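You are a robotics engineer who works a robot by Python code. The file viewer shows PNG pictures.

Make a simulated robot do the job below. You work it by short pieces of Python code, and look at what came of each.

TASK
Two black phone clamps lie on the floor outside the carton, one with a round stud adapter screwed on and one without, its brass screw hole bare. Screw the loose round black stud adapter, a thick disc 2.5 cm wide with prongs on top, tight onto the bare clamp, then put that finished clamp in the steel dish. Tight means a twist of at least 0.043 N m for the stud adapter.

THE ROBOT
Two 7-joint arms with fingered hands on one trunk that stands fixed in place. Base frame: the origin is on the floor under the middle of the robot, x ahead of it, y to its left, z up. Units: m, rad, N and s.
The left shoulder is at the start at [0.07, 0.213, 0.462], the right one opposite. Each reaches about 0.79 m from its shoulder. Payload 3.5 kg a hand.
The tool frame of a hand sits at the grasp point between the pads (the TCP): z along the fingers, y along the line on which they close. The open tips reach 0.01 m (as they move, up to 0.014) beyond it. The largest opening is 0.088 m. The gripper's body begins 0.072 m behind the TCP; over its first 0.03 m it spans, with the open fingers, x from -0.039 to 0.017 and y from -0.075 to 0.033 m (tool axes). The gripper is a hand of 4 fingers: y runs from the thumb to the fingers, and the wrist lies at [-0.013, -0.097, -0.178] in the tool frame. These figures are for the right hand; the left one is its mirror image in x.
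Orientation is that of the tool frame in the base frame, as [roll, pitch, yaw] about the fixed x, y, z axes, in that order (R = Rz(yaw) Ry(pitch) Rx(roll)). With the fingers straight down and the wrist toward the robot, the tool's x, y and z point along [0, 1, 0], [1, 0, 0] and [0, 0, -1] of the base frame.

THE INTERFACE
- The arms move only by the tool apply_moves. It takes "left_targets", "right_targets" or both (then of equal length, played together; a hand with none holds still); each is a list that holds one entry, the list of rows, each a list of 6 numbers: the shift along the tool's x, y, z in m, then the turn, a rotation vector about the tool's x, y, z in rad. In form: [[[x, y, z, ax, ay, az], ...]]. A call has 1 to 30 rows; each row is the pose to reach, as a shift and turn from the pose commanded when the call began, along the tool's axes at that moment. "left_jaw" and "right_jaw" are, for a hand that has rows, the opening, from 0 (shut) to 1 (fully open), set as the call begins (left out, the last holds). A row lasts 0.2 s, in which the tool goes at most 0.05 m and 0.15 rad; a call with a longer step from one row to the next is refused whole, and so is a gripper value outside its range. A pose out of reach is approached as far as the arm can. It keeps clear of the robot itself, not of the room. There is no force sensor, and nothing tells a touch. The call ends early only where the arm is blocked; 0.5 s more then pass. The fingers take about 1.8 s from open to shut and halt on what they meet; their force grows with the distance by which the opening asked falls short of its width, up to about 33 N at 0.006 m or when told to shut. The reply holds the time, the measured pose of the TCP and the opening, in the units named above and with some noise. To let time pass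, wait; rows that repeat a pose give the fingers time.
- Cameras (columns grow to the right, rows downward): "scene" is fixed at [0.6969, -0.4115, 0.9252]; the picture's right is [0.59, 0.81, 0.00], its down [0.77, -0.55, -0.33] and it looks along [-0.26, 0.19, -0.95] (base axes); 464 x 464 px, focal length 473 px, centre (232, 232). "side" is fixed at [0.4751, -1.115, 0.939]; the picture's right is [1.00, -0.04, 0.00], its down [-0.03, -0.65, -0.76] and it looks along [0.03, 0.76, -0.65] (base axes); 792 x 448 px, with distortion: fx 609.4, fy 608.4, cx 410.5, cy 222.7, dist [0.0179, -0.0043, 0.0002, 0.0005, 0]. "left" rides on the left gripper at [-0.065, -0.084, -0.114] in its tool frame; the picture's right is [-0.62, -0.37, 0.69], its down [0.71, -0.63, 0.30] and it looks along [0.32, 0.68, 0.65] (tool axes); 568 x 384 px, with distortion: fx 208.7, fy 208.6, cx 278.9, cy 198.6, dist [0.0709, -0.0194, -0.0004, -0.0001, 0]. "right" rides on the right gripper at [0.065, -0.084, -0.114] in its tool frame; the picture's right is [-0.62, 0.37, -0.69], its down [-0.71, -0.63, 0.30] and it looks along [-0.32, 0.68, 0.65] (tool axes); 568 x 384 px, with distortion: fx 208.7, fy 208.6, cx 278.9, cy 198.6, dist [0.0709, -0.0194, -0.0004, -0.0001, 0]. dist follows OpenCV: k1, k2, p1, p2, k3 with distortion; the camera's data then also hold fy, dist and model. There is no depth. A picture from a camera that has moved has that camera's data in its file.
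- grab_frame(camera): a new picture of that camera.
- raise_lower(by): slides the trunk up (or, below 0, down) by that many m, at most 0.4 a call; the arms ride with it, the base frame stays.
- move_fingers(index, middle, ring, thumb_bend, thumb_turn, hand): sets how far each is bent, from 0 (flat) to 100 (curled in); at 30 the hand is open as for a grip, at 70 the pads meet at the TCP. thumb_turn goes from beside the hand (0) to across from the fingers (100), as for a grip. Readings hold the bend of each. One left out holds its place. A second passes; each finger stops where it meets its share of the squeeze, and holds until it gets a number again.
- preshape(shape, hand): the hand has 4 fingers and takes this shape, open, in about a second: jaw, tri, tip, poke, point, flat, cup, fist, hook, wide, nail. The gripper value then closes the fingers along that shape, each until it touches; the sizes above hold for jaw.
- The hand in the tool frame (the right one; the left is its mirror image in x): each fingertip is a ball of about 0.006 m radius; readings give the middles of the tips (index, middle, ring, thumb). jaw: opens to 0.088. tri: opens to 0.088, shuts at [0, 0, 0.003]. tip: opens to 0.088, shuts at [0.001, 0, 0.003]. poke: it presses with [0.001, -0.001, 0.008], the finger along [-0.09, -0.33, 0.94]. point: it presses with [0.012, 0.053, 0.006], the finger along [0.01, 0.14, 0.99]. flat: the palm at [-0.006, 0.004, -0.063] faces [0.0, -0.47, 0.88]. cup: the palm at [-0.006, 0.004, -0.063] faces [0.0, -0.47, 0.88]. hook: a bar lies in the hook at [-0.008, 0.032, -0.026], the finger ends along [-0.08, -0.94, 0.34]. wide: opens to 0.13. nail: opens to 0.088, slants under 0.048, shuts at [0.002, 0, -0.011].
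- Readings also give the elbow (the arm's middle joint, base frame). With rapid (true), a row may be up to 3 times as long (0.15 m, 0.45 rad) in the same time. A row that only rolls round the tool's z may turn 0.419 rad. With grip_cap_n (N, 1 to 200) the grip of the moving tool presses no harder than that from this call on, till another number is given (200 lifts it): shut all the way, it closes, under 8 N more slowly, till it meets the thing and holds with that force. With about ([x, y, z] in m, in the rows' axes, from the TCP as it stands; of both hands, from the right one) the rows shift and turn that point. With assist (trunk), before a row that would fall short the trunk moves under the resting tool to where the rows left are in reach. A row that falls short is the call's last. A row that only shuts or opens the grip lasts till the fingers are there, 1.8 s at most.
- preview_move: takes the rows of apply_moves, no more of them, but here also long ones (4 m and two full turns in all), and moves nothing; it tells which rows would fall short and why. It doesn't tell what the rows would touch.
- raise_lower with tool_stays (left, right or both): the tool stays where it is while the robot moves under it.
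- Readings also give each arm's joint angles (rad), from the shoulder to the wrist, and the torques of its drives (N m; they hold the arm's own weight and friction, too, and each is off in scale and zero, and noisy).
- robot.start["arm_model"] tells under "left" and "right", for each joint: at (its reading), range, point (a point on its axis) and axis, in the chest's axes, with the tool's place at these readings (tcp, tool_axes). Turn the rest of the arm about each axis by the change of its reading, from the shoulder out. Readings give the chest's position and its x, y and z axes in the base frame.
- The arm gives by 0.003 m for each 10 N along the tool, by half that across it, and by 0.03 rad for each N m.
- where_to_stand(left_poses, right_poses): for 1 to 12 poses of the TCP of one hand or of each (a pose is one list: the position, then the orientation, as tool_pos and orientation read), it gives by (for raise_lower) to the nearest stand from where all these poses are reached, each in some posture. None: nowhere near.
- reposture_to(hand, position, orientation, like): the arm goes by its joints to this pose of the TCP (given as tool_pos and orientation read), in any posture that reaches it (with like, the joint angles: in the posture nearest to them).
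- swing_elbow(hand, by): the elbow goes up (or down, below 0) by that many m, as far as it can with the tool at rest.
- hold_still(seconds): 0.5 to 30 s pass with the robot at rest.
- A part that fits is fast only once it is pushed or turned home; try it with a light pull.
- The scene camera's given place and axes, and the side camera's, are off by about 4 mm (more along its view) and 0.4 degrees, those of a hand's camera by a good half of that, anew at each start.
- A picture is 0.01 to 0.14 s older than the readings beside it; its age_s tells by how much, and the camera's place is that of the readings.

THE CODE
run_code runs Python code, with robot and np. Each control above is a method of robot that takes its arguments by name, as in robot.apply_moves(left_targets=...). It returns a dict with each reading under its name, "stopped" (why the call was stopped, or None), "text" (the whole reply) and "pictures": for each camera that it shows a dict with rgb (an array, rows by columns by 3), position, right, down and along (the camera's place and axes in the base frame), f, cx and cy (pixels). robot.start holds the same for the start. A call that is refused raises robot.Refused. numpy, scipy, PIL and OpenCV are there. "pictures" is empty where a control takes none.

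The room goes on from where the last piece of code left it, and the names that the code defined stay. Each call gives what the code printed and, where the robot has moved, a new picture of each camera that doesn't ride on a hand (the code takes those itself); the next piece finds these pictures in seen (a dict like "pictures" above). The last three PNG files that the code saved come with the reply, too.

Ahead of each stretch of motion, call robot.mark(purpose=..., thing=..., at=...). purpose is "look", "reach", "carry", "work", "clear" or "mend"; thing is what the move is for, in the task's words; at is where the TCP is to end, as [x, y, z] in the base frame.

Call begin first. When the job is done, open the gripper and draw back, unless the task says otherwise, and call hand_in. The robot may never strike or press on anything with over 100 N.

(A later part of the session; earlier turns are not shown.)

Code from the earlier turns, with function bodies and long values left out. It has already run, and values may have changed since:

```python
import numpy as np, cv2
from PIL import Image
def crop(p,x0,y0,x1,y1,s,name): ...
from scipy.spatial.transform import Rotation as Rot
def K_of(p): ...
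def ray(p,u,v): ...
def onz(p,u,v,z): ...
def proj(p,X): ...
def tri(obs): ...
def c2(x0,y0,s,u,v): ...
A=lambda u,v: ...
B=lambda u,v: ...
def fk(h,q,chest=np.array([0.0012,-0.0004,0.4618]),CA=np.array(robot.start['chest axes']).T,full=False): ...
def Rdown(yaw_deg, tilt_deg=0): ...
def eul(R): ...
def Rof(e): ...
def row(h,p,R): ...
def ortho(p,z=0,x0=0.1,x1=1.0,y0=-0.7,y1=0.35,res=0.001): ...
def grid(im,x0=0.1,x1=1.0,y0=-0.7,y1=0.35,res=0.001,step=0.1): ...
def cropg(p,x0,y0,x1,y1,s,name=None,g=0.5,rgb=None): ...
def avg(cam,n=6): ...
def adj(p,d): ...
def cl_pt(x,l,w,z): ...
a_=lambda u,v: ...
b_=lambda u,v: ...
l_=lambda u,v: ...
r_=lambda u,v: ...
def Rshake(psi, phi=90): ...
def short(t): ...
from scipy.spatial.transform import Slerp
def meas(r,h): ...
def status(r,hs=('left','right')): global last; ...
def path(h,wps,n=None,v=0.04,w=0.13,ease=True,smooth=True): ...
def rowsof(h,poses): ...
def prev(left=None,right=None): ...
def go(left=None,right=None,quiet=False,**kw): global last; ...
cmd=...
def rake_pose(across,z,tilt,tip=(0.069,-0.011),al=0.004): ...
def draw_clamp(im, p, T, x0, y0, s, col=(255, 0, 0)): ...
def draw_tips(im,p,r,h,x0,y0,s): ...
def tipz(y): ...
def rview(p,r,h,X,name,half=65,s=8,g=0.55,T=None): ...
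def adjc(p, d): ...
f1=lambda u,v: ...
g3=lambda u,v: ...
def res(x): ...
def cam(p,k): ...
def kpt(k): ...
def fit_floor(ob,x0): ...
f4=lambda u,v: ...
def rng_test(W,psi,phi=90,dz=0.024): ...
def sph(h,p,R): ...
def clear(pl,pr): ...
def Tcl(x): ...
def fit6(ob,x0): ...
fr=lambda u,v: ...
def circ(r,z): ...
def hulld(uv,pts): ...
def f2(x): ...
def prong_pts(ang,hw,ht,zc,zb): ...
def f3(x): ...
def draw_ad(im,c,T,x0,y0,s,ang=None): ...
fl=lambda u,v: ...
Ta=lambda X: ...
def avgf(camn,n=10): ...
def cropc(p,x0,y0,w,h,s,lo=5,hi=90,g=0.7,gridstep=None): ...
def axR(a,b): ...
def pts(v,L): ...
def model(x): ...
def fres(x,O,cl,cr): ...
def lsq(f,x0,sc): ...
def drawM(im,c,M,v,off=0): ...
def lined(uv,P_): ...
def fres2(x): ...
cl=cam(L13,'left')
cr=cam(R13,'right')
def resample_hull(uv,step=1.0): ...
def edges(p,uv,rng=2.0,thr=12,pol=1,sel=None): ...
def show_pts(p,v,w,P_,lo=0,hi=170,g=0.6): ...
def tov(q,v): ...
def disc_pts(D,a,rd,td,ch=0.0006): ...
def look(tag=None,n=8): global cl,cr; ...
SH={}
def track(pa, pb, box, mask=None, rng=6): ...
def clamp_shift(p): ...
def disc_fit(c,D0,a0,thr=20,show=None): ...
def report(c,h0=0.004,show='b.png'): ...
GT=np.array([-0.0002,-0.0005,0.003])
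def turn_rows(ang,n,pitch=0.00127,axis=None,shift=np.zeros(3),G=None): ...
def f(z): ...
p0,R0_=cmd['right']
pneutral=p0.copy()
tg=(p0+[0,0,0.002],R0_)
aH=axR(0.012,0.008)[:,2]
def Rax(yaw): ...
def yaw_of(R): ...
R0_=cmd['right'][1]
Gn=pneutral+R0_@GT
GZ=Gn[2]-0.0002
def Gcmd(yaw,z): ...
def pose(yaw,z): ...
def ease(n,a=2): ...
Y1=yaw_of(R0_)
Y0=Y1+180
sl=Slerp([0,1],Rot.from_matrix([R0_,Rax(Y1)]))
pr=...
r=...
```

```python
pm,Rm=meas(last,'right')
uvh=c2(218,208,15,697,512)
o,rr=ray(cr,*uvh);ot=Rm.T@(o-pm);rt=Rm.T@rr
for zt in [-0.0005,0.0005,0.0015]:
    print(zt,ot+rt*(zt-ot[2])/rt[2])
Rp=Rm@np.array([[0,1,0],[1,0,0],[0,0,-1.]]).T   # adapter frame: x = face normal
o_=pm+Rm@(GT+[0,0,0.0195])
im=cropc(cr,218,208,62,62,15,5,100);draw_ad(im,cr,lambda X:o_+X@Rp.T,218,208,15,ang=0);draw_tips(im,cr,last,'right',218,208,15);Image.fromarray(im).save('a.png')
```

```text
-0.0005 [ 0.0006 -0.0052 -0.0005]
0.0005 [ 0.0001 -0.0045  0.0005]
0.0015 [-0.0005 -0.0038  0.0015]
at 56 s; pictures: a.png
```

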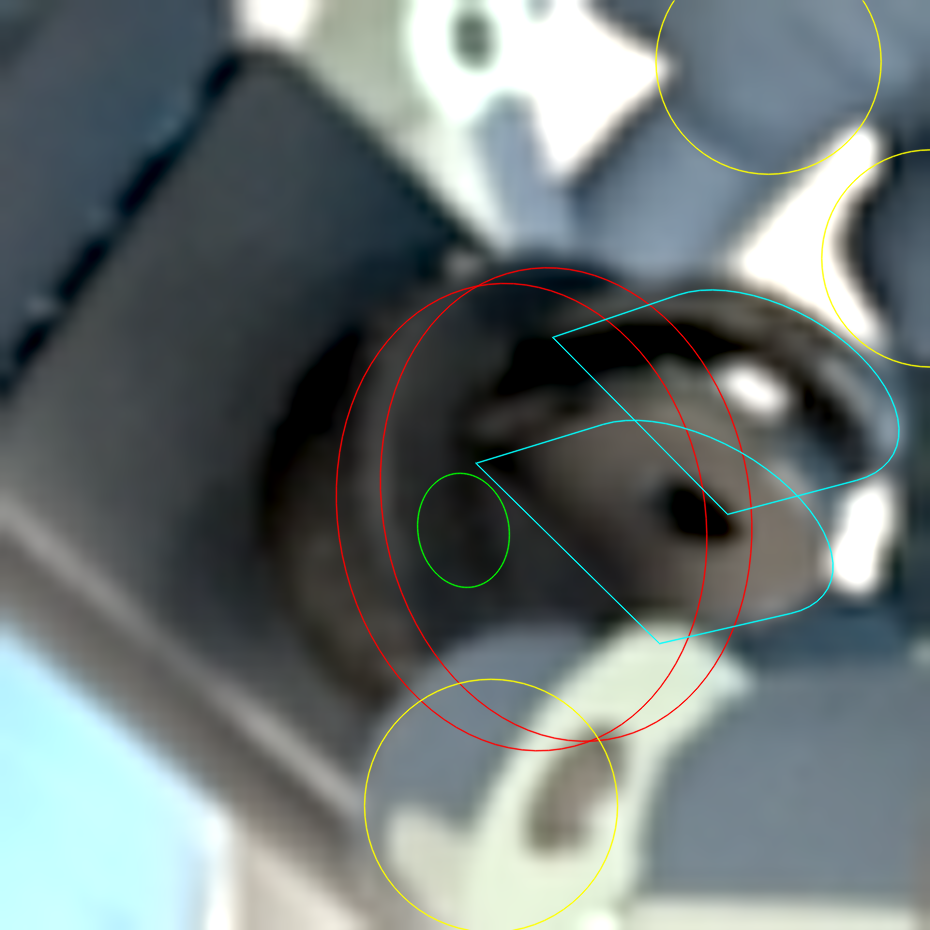

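```python
PITCH=0.00127
def stroke(cap=8,ang=180,n=14,adv=None):
    global GZ
    robot.mark(purpose='work',thing='stud adapter',at=[float(x) for x in pose(Y0-ang,GZ)[0]])
    r=go(right=[cmd['right']],right_jaw=0.0,grip_cap_n=cap,quiet=True)
    print('closed t',r['clock'],r['right_opening'],r['right_fingertips'])
    adv=PITCH*ang/360 if adv is None else adv
    pr=[pose(Y0-ang*t,GZ-adv*t-0.0005*min(1,4*t)) for t in ease(n)]
    r=go(right=pr);status(r,['left']);GZ-=adv
    return r
r=stroke()
look('s2');report(cl,0.003);print(clamp_shift(cl))
```

```text
closed t 57.3 0.0032 [[0.008, 0.008, 0.0031], [-0.0074, 0.0086, 0.0033], [-0.0207, -0.0063, -0.0498], [-0.0004, -0.0088, 0.0025]]
t 60.6 stopped None
  right pos [ 0.468  -0.1709  0.1477] err mm [-0.1  1.2  0.7] rot err [ 0.0024  0.004  -0.0017] open 0.0037 bend [68.0, 69.0, 100.0, 68.0, 100.0]
    q [2.077, -0.216, 0.478, 1.63, 1.08, -0.515, 1.489] tau [19.35, 1.23, 0.49, -3.33, 0.97, -0.02, 0.0] 
    tips [[0.008, 0.008, 0.0031], [-0.0065, 0.0077, 0.0022], [-0.0212, -0.0043, -0.055], [0.0019, -0.0092, 0.0034]]
t 60.6 stopped None
  left pos [ 0.4721 -0.1653  0.1079] err mm [ 1.1  0.6 -0.1] rot err [ 0.0048 -0.0003 -0.    ] open 0.0656 bend [45.0, 45.0, 100.0, 37.0, 98.0]
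    q [1.026, 0.059, 0.803, 1.216, -1.018, 0.377, -0.302] tau [12.32, -1.59, 4.33, 0.27, -1.49, 0.04, 0.0] 
    tips [[-0.0058, 0.0332, 0.0036], [0.0086, 0.0332, 0.0043], [0.0209, -0.004, -0.0549], [-0.0012, -0.0408, 0.0031]]
clamp shift px [0.99 0.51] | hole moved mm lat -0.77 up 0.26 | disc-hole lat 0.06 up 2.84 | tilt lat -0.003 toward 0.025
{'jaw+': array([0.44, 1.08]), 'gap': array([1.52, 0.09]), 'corner-': array([1.  , 0.37]), 'boss': array([ 5.39, -7.36])}
at 61 s; pictures: scene, side, a.png, b.png
```

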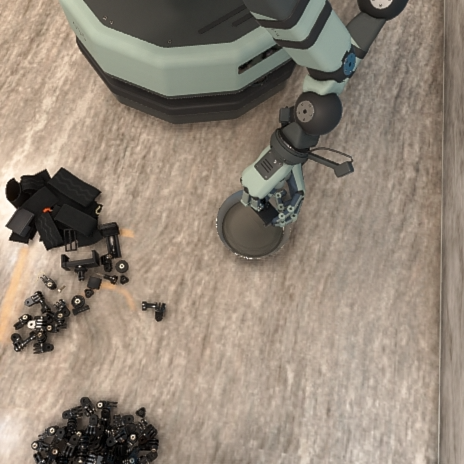

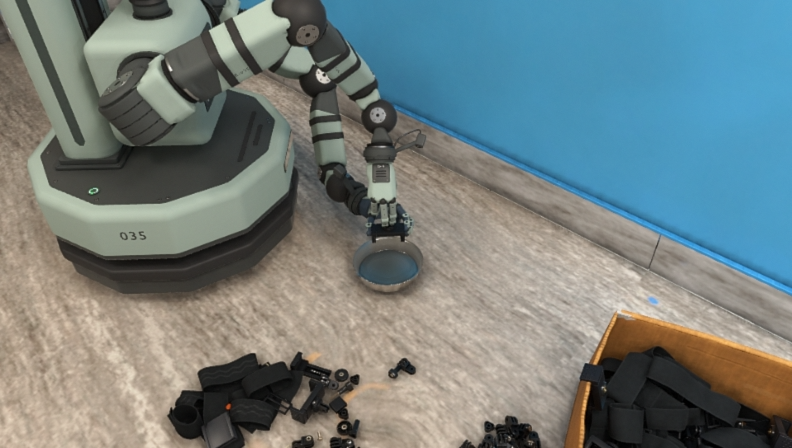

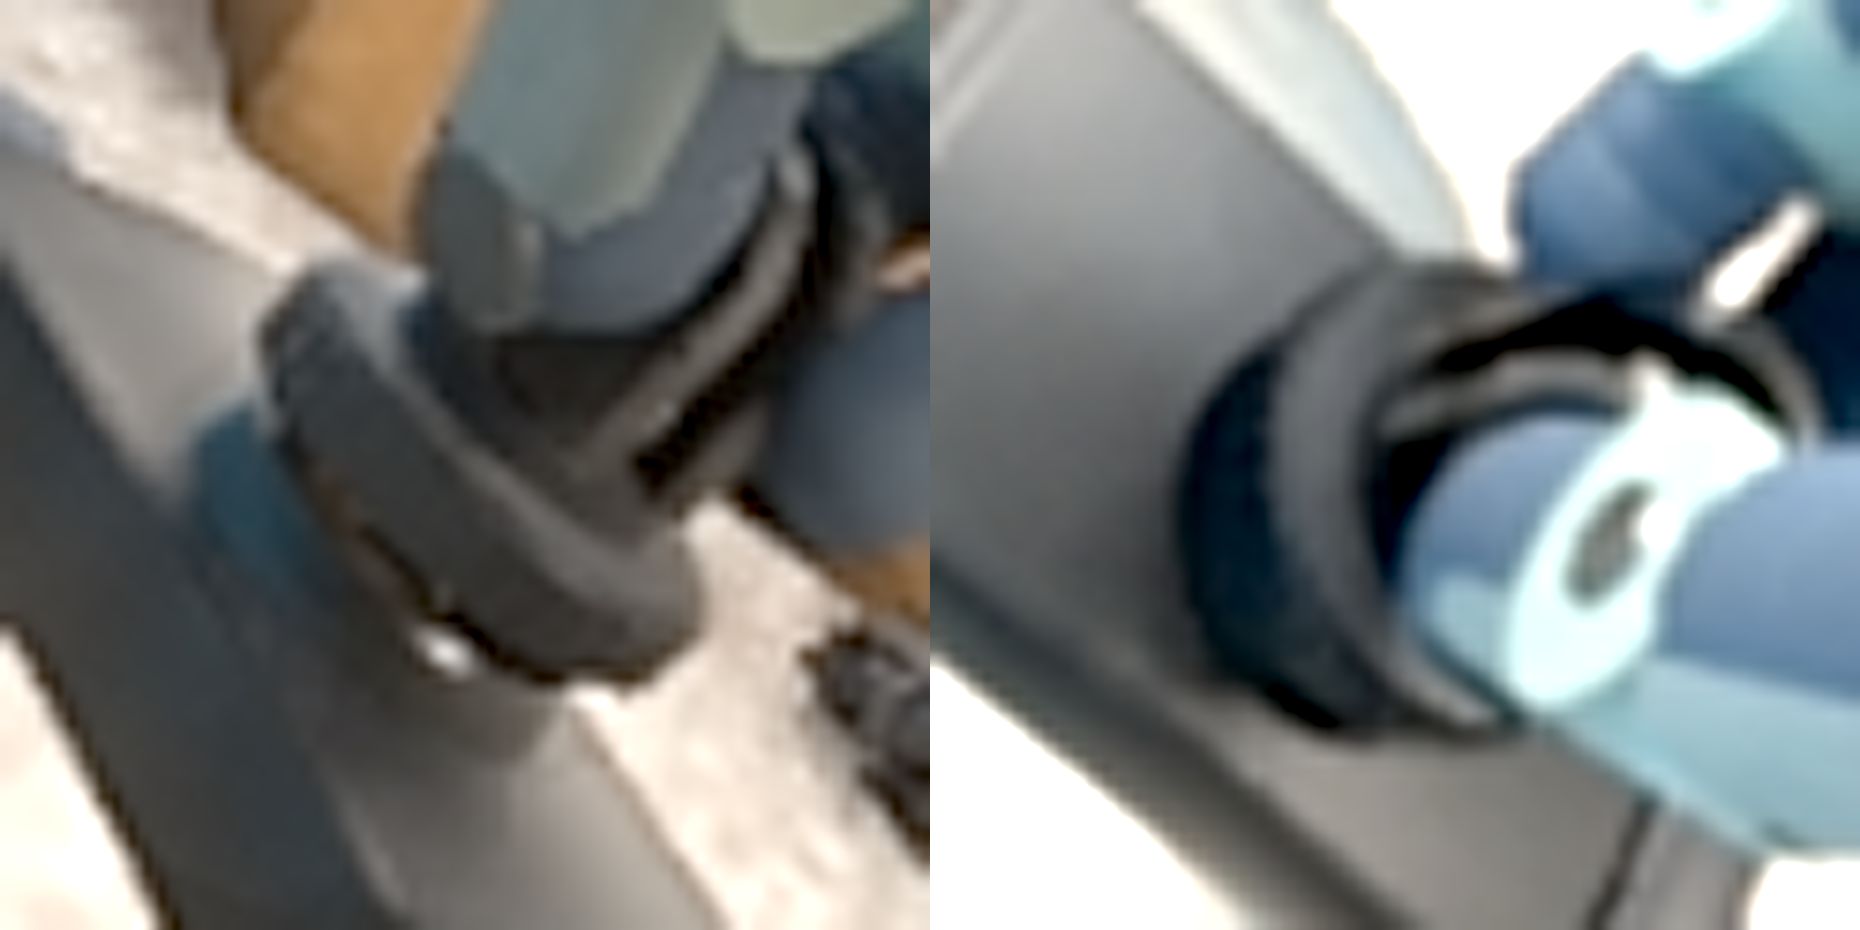

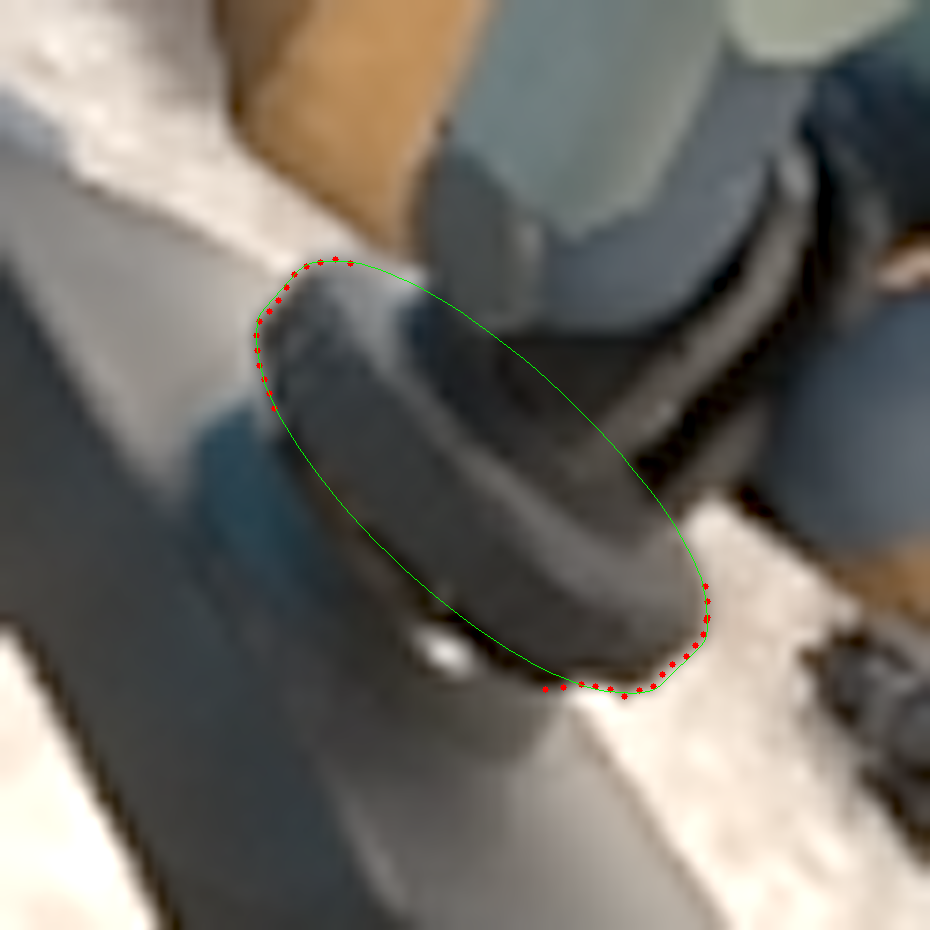

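```python
def Gcmd(yaw,z):
    return np.array([np.interp(yaw,[-90,90],[0.4684,0.4679]),np.interp(yaw,[-90,0,90],[-0.1716,-0.1705,-0.1702]),z])
def windback(Yto=None):
    Yc=yaw_of(cmd['right'][1]);Yto=Y0 if Yto is None else Yto
    n=int(np.ceil((Yto-Yc)/18))+2
    pr=[pose(Yc,GZ)]*3+[pose(Yc+(Yto-Yc)*t,GZ) for t in ease(n)]
    robot.mark(purpose='reach',thing='stud adapter',at=[float(x) for x in pr[-1][0]])
    return go(right=pr,right_jaw=0.30,quiet=True)
def inhand(name='c.png'):
    pm,Rm=meas(last,'right');Rp=Rm@np.array([[0,1,0],[1,0,0],[0,0,-1.]]).T;o_=pm+Rm@(GT+[0,0,0.0195])
    im=cropc(cr,218,208,62,62,15,5,100);draw_ad(im,cr,lambda X:o_+X@Rp.T,218,208,15,ang=0);return im
r=windback();look('open2');imo=inhand()
print('prong match',track(SH['open1'][1],cr,(249,227,278,249)))
sh,q=track(SH['open1'][1],cr,(249,227,278,249))
if q>0.8 and np.abs(sh).max()<2.5:
    r=stroke();look('s3');report(cl,0.0022);print(clamp_shift(cl))
Image.fromarray(imo).save('c.png')
```

```text
prong match (array([-0.7156,  1.1838]), np.float64(0.846779701862895))
closed t 66.5 0.0036 [[0.0068, 0.0069, 0.0025], [-0.0075, 0.0077, 0.0036], [-0.0211, -0.0058, -0.0476], [-0.0005, -0.0116, 0.0033]]
t 69.8 stopped None
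  right pos [ 0.4692 -0.1716  0.1481] err mm [0.6 0.5 1.7] rot err [ 0.0004 -0.      0.0024] open 0.003 bend [70.0, 70.0, 100.0, 68.0, 100.0]
    q [2.072, -0.213, 0.483, 1.628, 1.093, -0.503, 1.484] tau [20.76, 1.54, 0.09, -4.59, 1.14, 0.58, 0.2] 
    tips [[0.0067, 0.0056, 0.0035], [-0.0066, 0.0054, 0.0033], [-0.0213, -0.0032, -0.0549], [-0.0005, -0.007, 0.0016]]
t 69.8 stopped None
  left pos [ 0.4716 -0.1649  0.1098] err mm [0.6 1.  1.8] rot err [0.0034 0.0034 0.0008] open 0.0658 bend [44.0, 45.0, 100.0, 37.0, 98.0]
    q [1.026, 0.058, 0.806, 1.215, -1.012, 0.379, -0.297] tau [11.47, -1.88, 3.53, 1.76, -1.37, -0.54, -0.13] 
    tips [[-0.007, 0.0341, 0.004], [0.0077, 0.033, 0.0038], [0.0209, -0.004, -0.0549], [-0.0018, -0.0412, 0.0027]]
clamp shift px [ 1.82 -0.79] | hole moved mm lat -0.54 up 1.42 | disc-hole lat 0.10 up 1.98 | tilt lat 0.009 toward -0.024
{'jaw+': array([0.69, 0.63]), 'gap': array([ 3.07, -1.7 ]), 'corner-': array([ 1.71, -1.3 ]), 'boss': array([1.34, 0.16])}
at 70 s; pictures: scene, side, a.png, b.png, c.png
```

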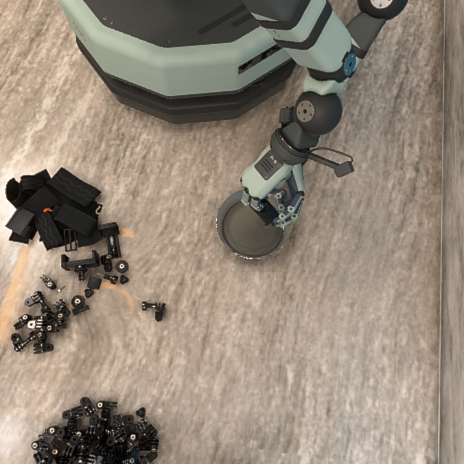

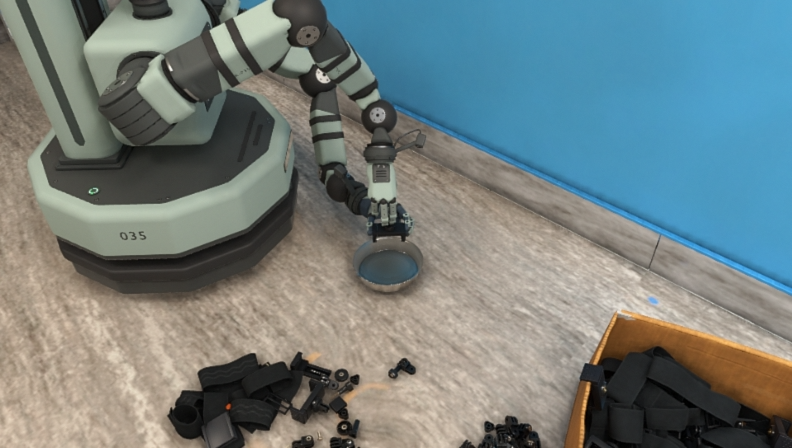

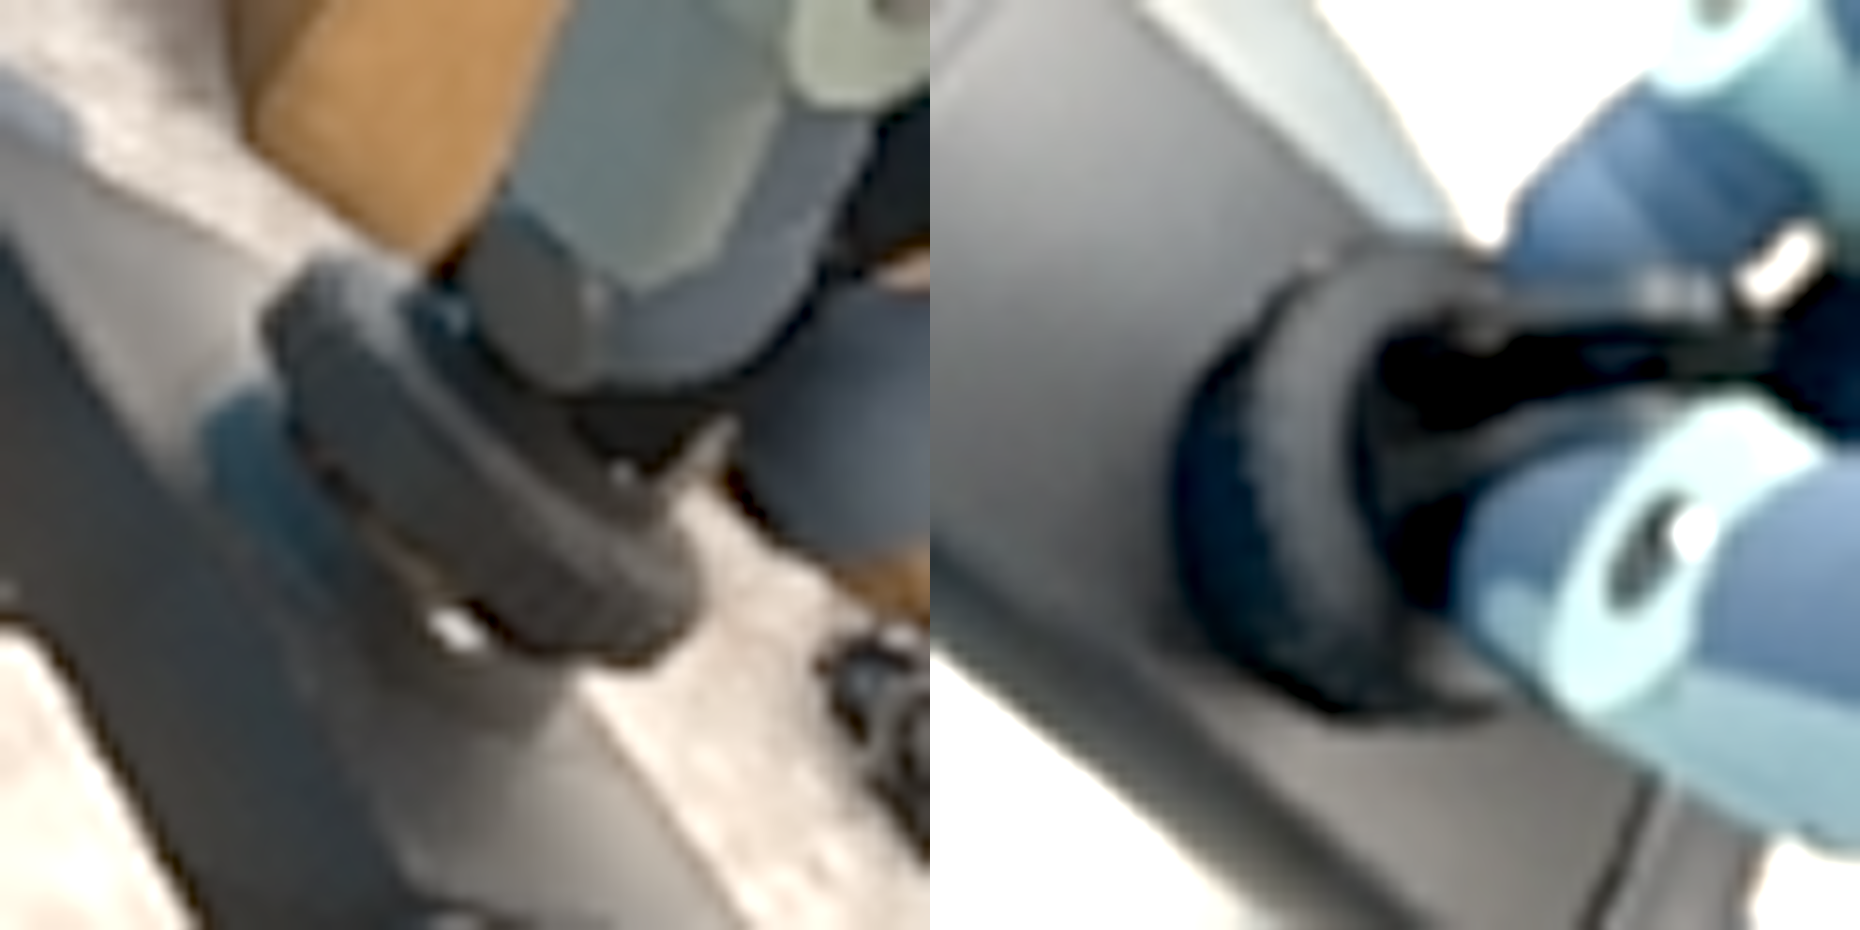

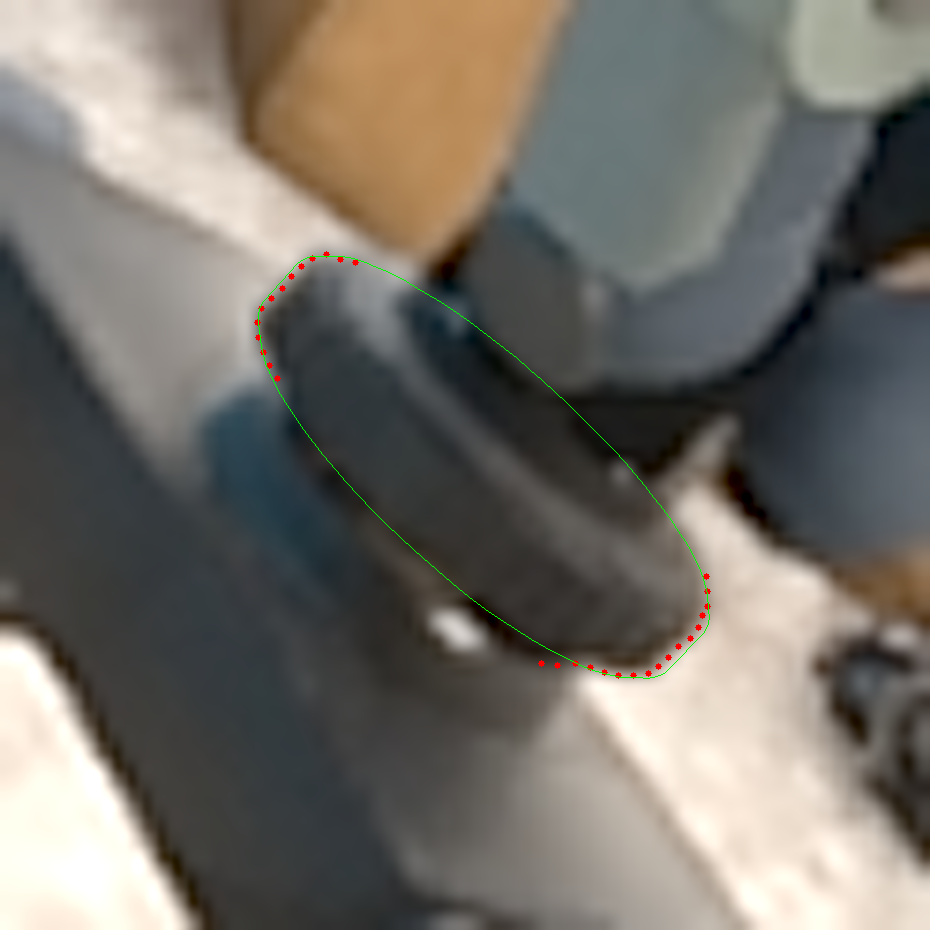

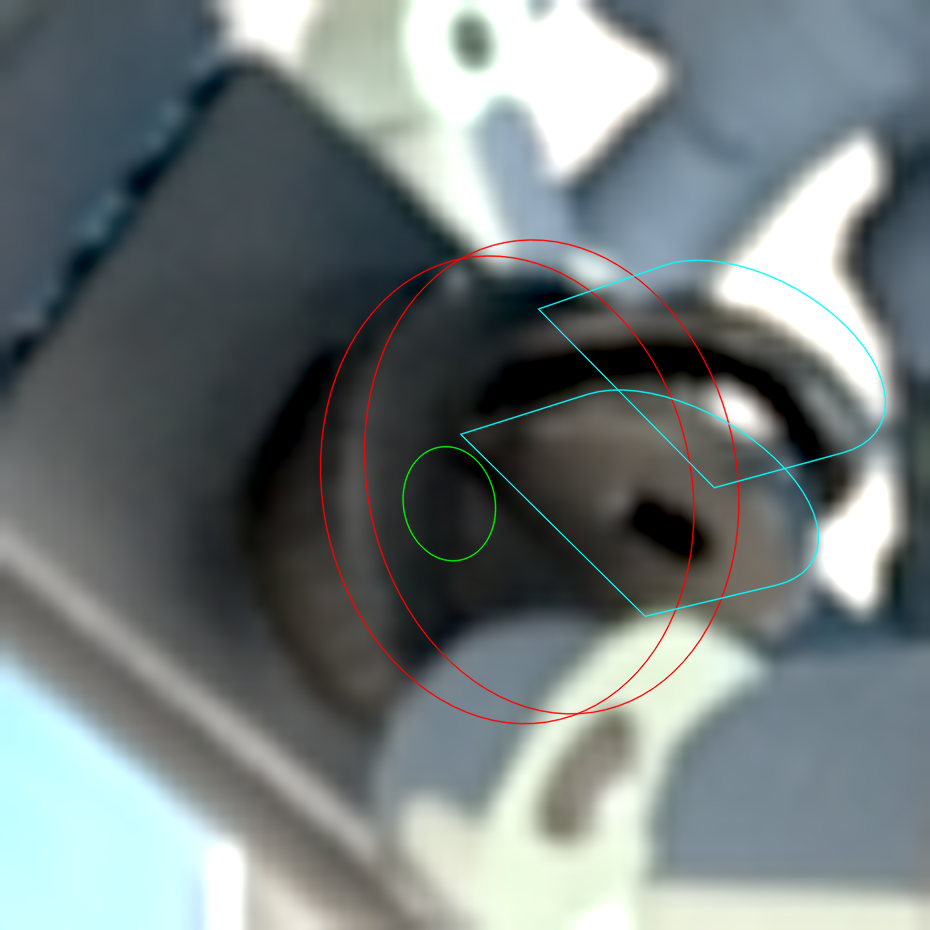

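```python
a=cropc(SH['s2'][0],270,160,100,100,9,0,190,0.6);b=cropc(cl,270,160,100,100,9,0,190,0.6);Image.fromarray(np.hstack([a,b])).save('a.png')
a=cropc(SH['s2'][1],215,190,90,90,10,3,130,0.6);b=cropc(cr,215,190,90,90,10,3,130,0.6);Image.fromarray(np.hstack([a,b])).save('b.png')
a=cropc(SH['s2'][0],235,180,120,120,8,0,190,0.6);b=cropc(cl,235,180,120,120,8,0,190,0.6);Image.fromarray(np.hstack([a,b])).save('c.png')
```

```text
at 70 s; pictures: a.png, b.png, c.png
```

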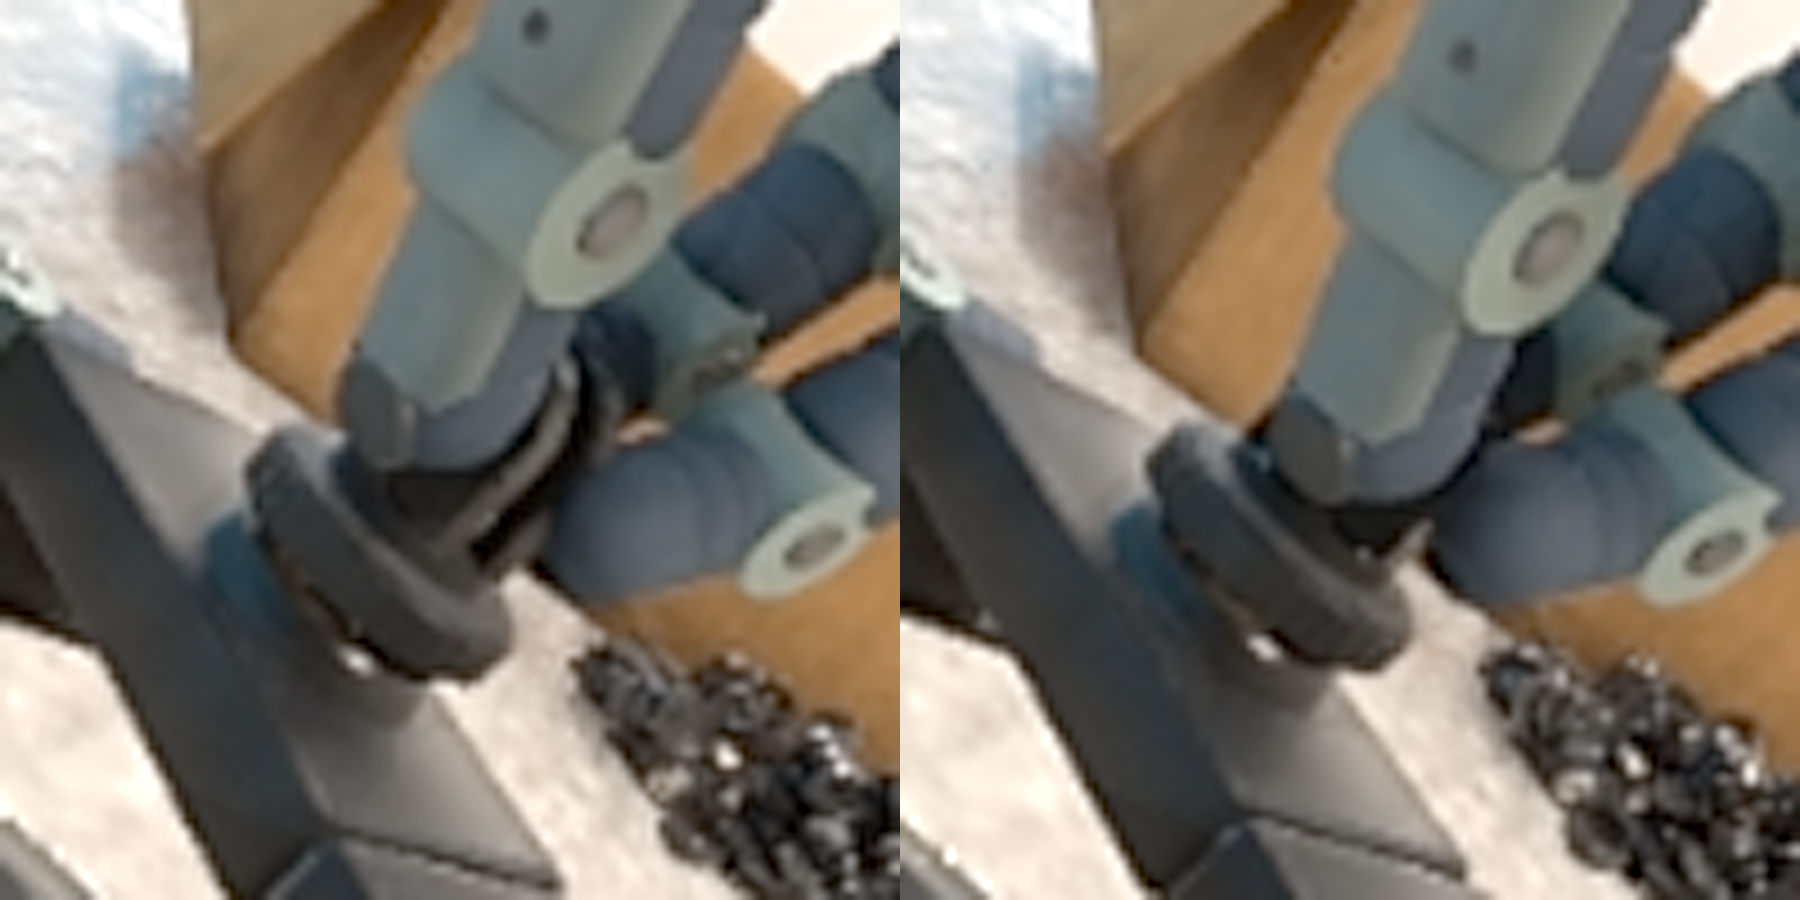

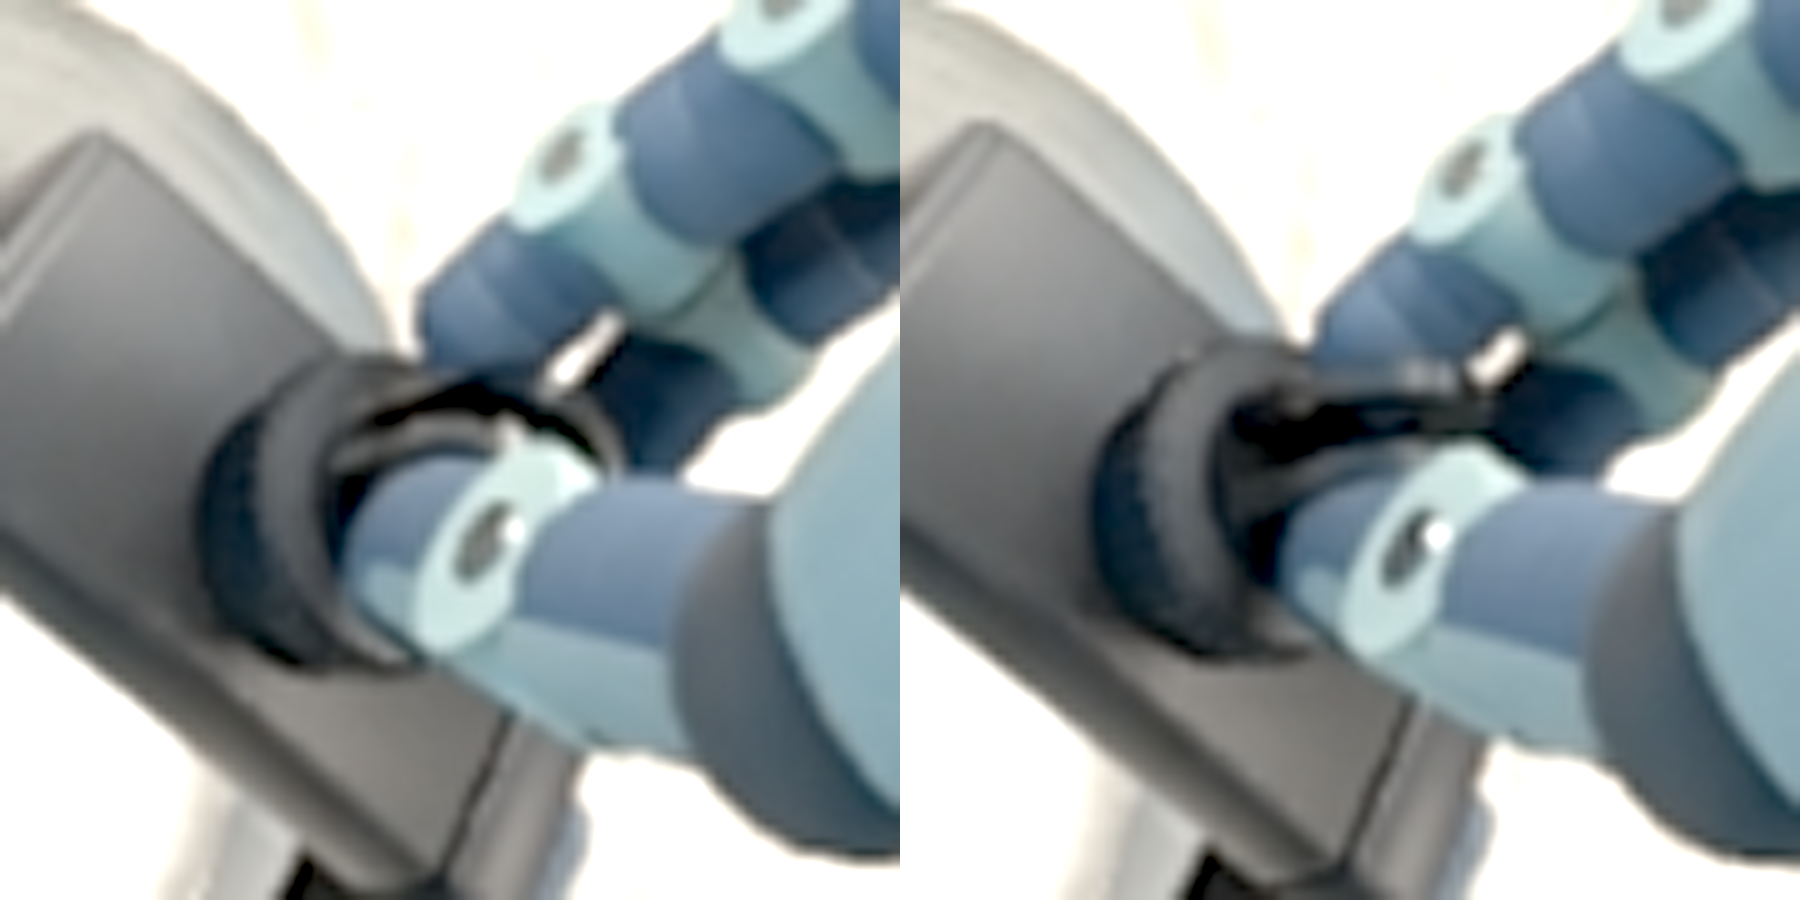

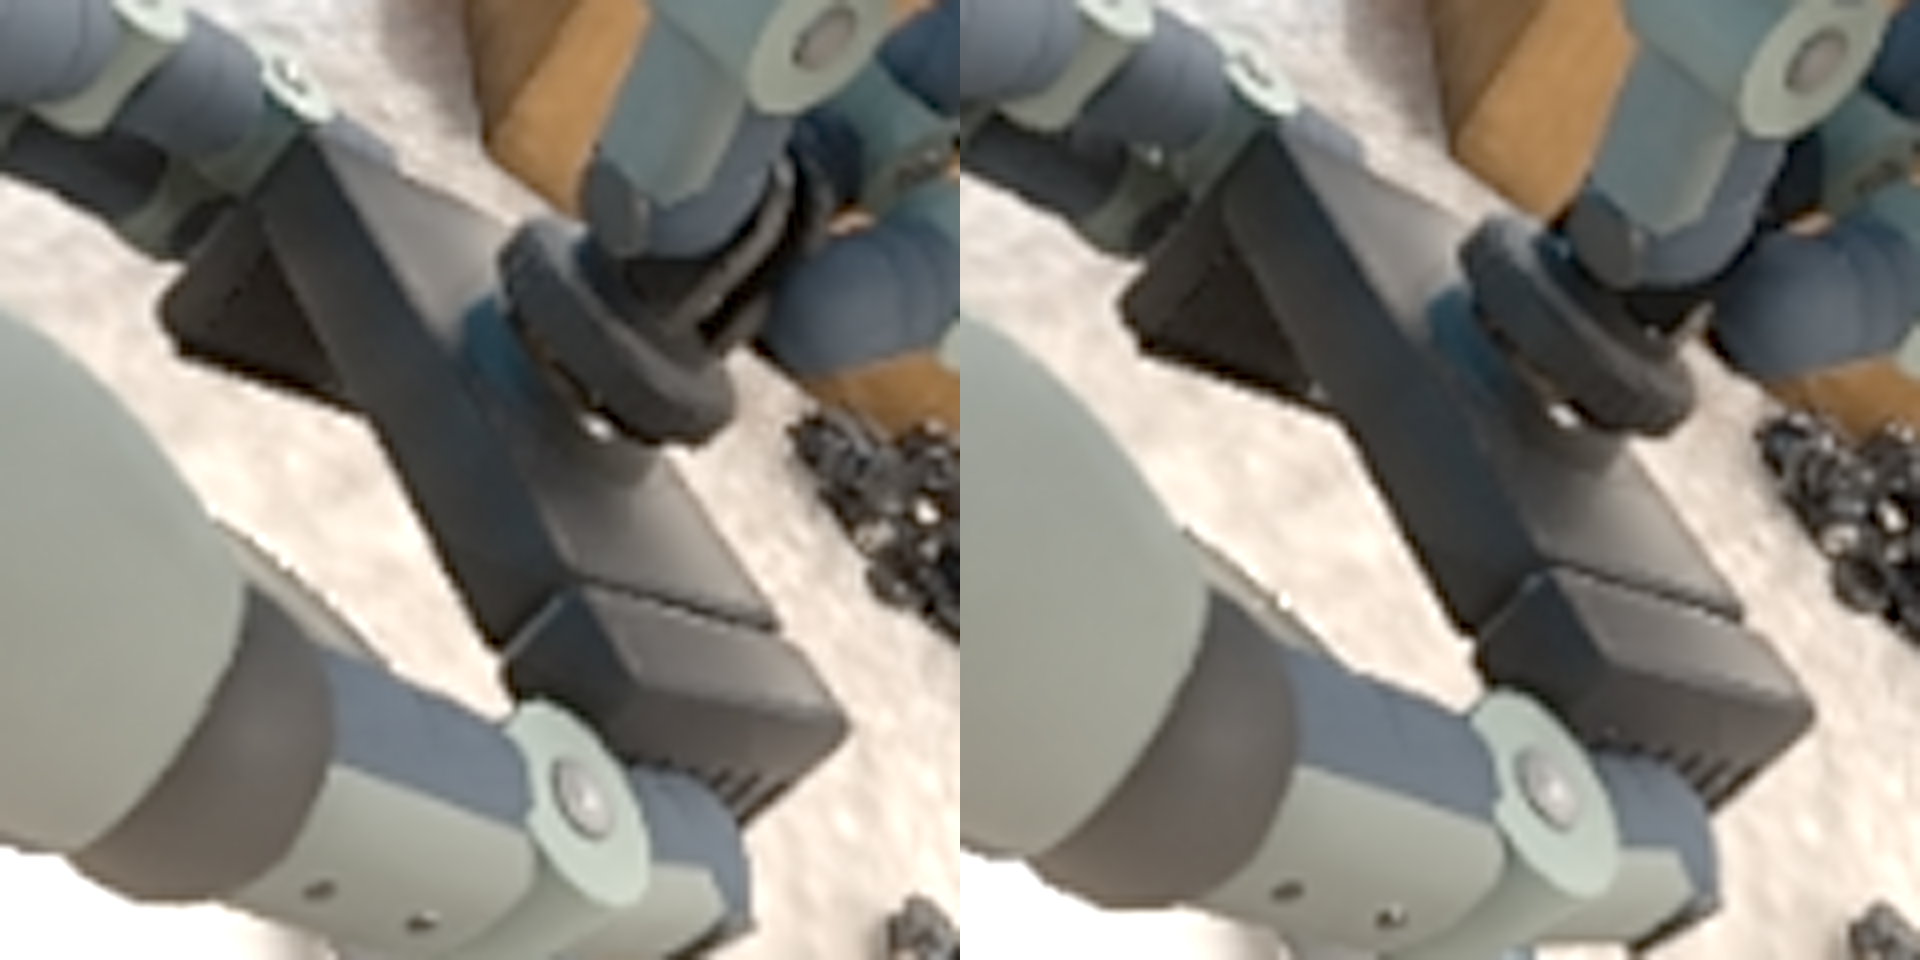

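```python
def Gcmd(yaw,z):
    return np.array([np.interp(yaw,[-90,90],[0.4686,0.4679]),np.interp(yaw,[-90,0,90],[-0.1718,-0.1712,-0.1710]),z])
Yc=yaw_of(cmd['right'][1]);Y0=100;GZold=GZ;GZ=0.1330
tt=ease(13)
pr=[pose(Yc,GZold)]*3+[pose(Yc+(Y0-Yc)*t,GZold+(GZ-GZold)*np.clip((t-0.2)/0.7,0,1)) for t in tt]
print(short(prev(right=pr)),[clear(cmd['left'],pose(y,GZ-0.002))[0] for y in range(-90,120,15)])
robot.mark(purpose='reach',thing='stud adapter',at=[float(x) for x in pr[-1][0]])
r=go(right=pr,right_jaw=0.44);status(r,['left'])
look('open3');report(cl,0.002);print(clamp_shift(cl))
a=cropc(cl,265,170,95,95,10,0,190,0.6);b=cropc(cr,220,185,95,95,10,3,130,0.6);draw_tips(b,cr,r,'right',220,185,10);Image.fromarray(np.hstack([a,b])).save('c.png')
```

```text
right hand would fall short: row 15, 16 (row 15: joint 5, 7 at its end (1 is at the shoulder); short by 0.002 m and 0.593 rad; another posture of the arm reaches the last pose; with assist the robot looks for a place from which the rows are in reach) [0.032, 0.033, 0.032, 0.032, 0.031, 0.024, 0.029, 0.033, 0.029, 0.025, 0.024, 0.024, 0.027, 0.027]
t 74.6 stopped None
  right pos [ 0.4686 -0.1705  0.1371] err mm [0.9 0.  1.1] rot err [-0.0004 -0.0023  0.0041] open 0.0396 bend [53.0, 52.0, 95.0, 51.0, 100.0]
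    q [2.073, 0.281, 0.009, 1.588, -0.564, -0.663, -1.662] tau [20.46, -1.15, 1.47, -3.56, -0.86, -0.04, 0.05] 
    tips [[0.0073, 0.0247, 0.0032], [-0.0067, 0.026, 0.0027], [-0.0204, -0.0058, -0.0471], [0.0, -0.0269, 0.0012]]
t 74.6 stopped None
  left pos [ 0.4719 -0.1659  0.1088] err mm [0.9 0.  0.8] rot err [ 0.0035  0.0014 -0.0012] open 0.0654 bend [45.0, 45.0, 100.0, 37.0, 99.0]
    q [1.023, 0.058, 0.803, 1.21, -1.018, 0.374, -0.298] tau [12.11, -1.27, 4.33, 0.41, -1.41, -0.04, -0.04] 
    tips [[-0.007, 0.0329, 0.0037], [0.0077, 0.033, 0.0038], [0.0209, -0.004, -0.0549], [0.0001, -0.0414, 0.0039]]
clamp shift px [1.16 1.43] | hole moved mm lat -1.31 up -0.16 | disc-hole lat 0.00 up 2.44 | tilt lat -0.000 toward 0.029
{'jaw+': array([0.7 , 1.26]), 'gap': array([1.78, 1.38]), 'corner-': array([1.01, 1.65]), 'boss': array([-2.06, -2.48])}
at 75 s; pictures: scene, side, a.png, b.png, c.png
```

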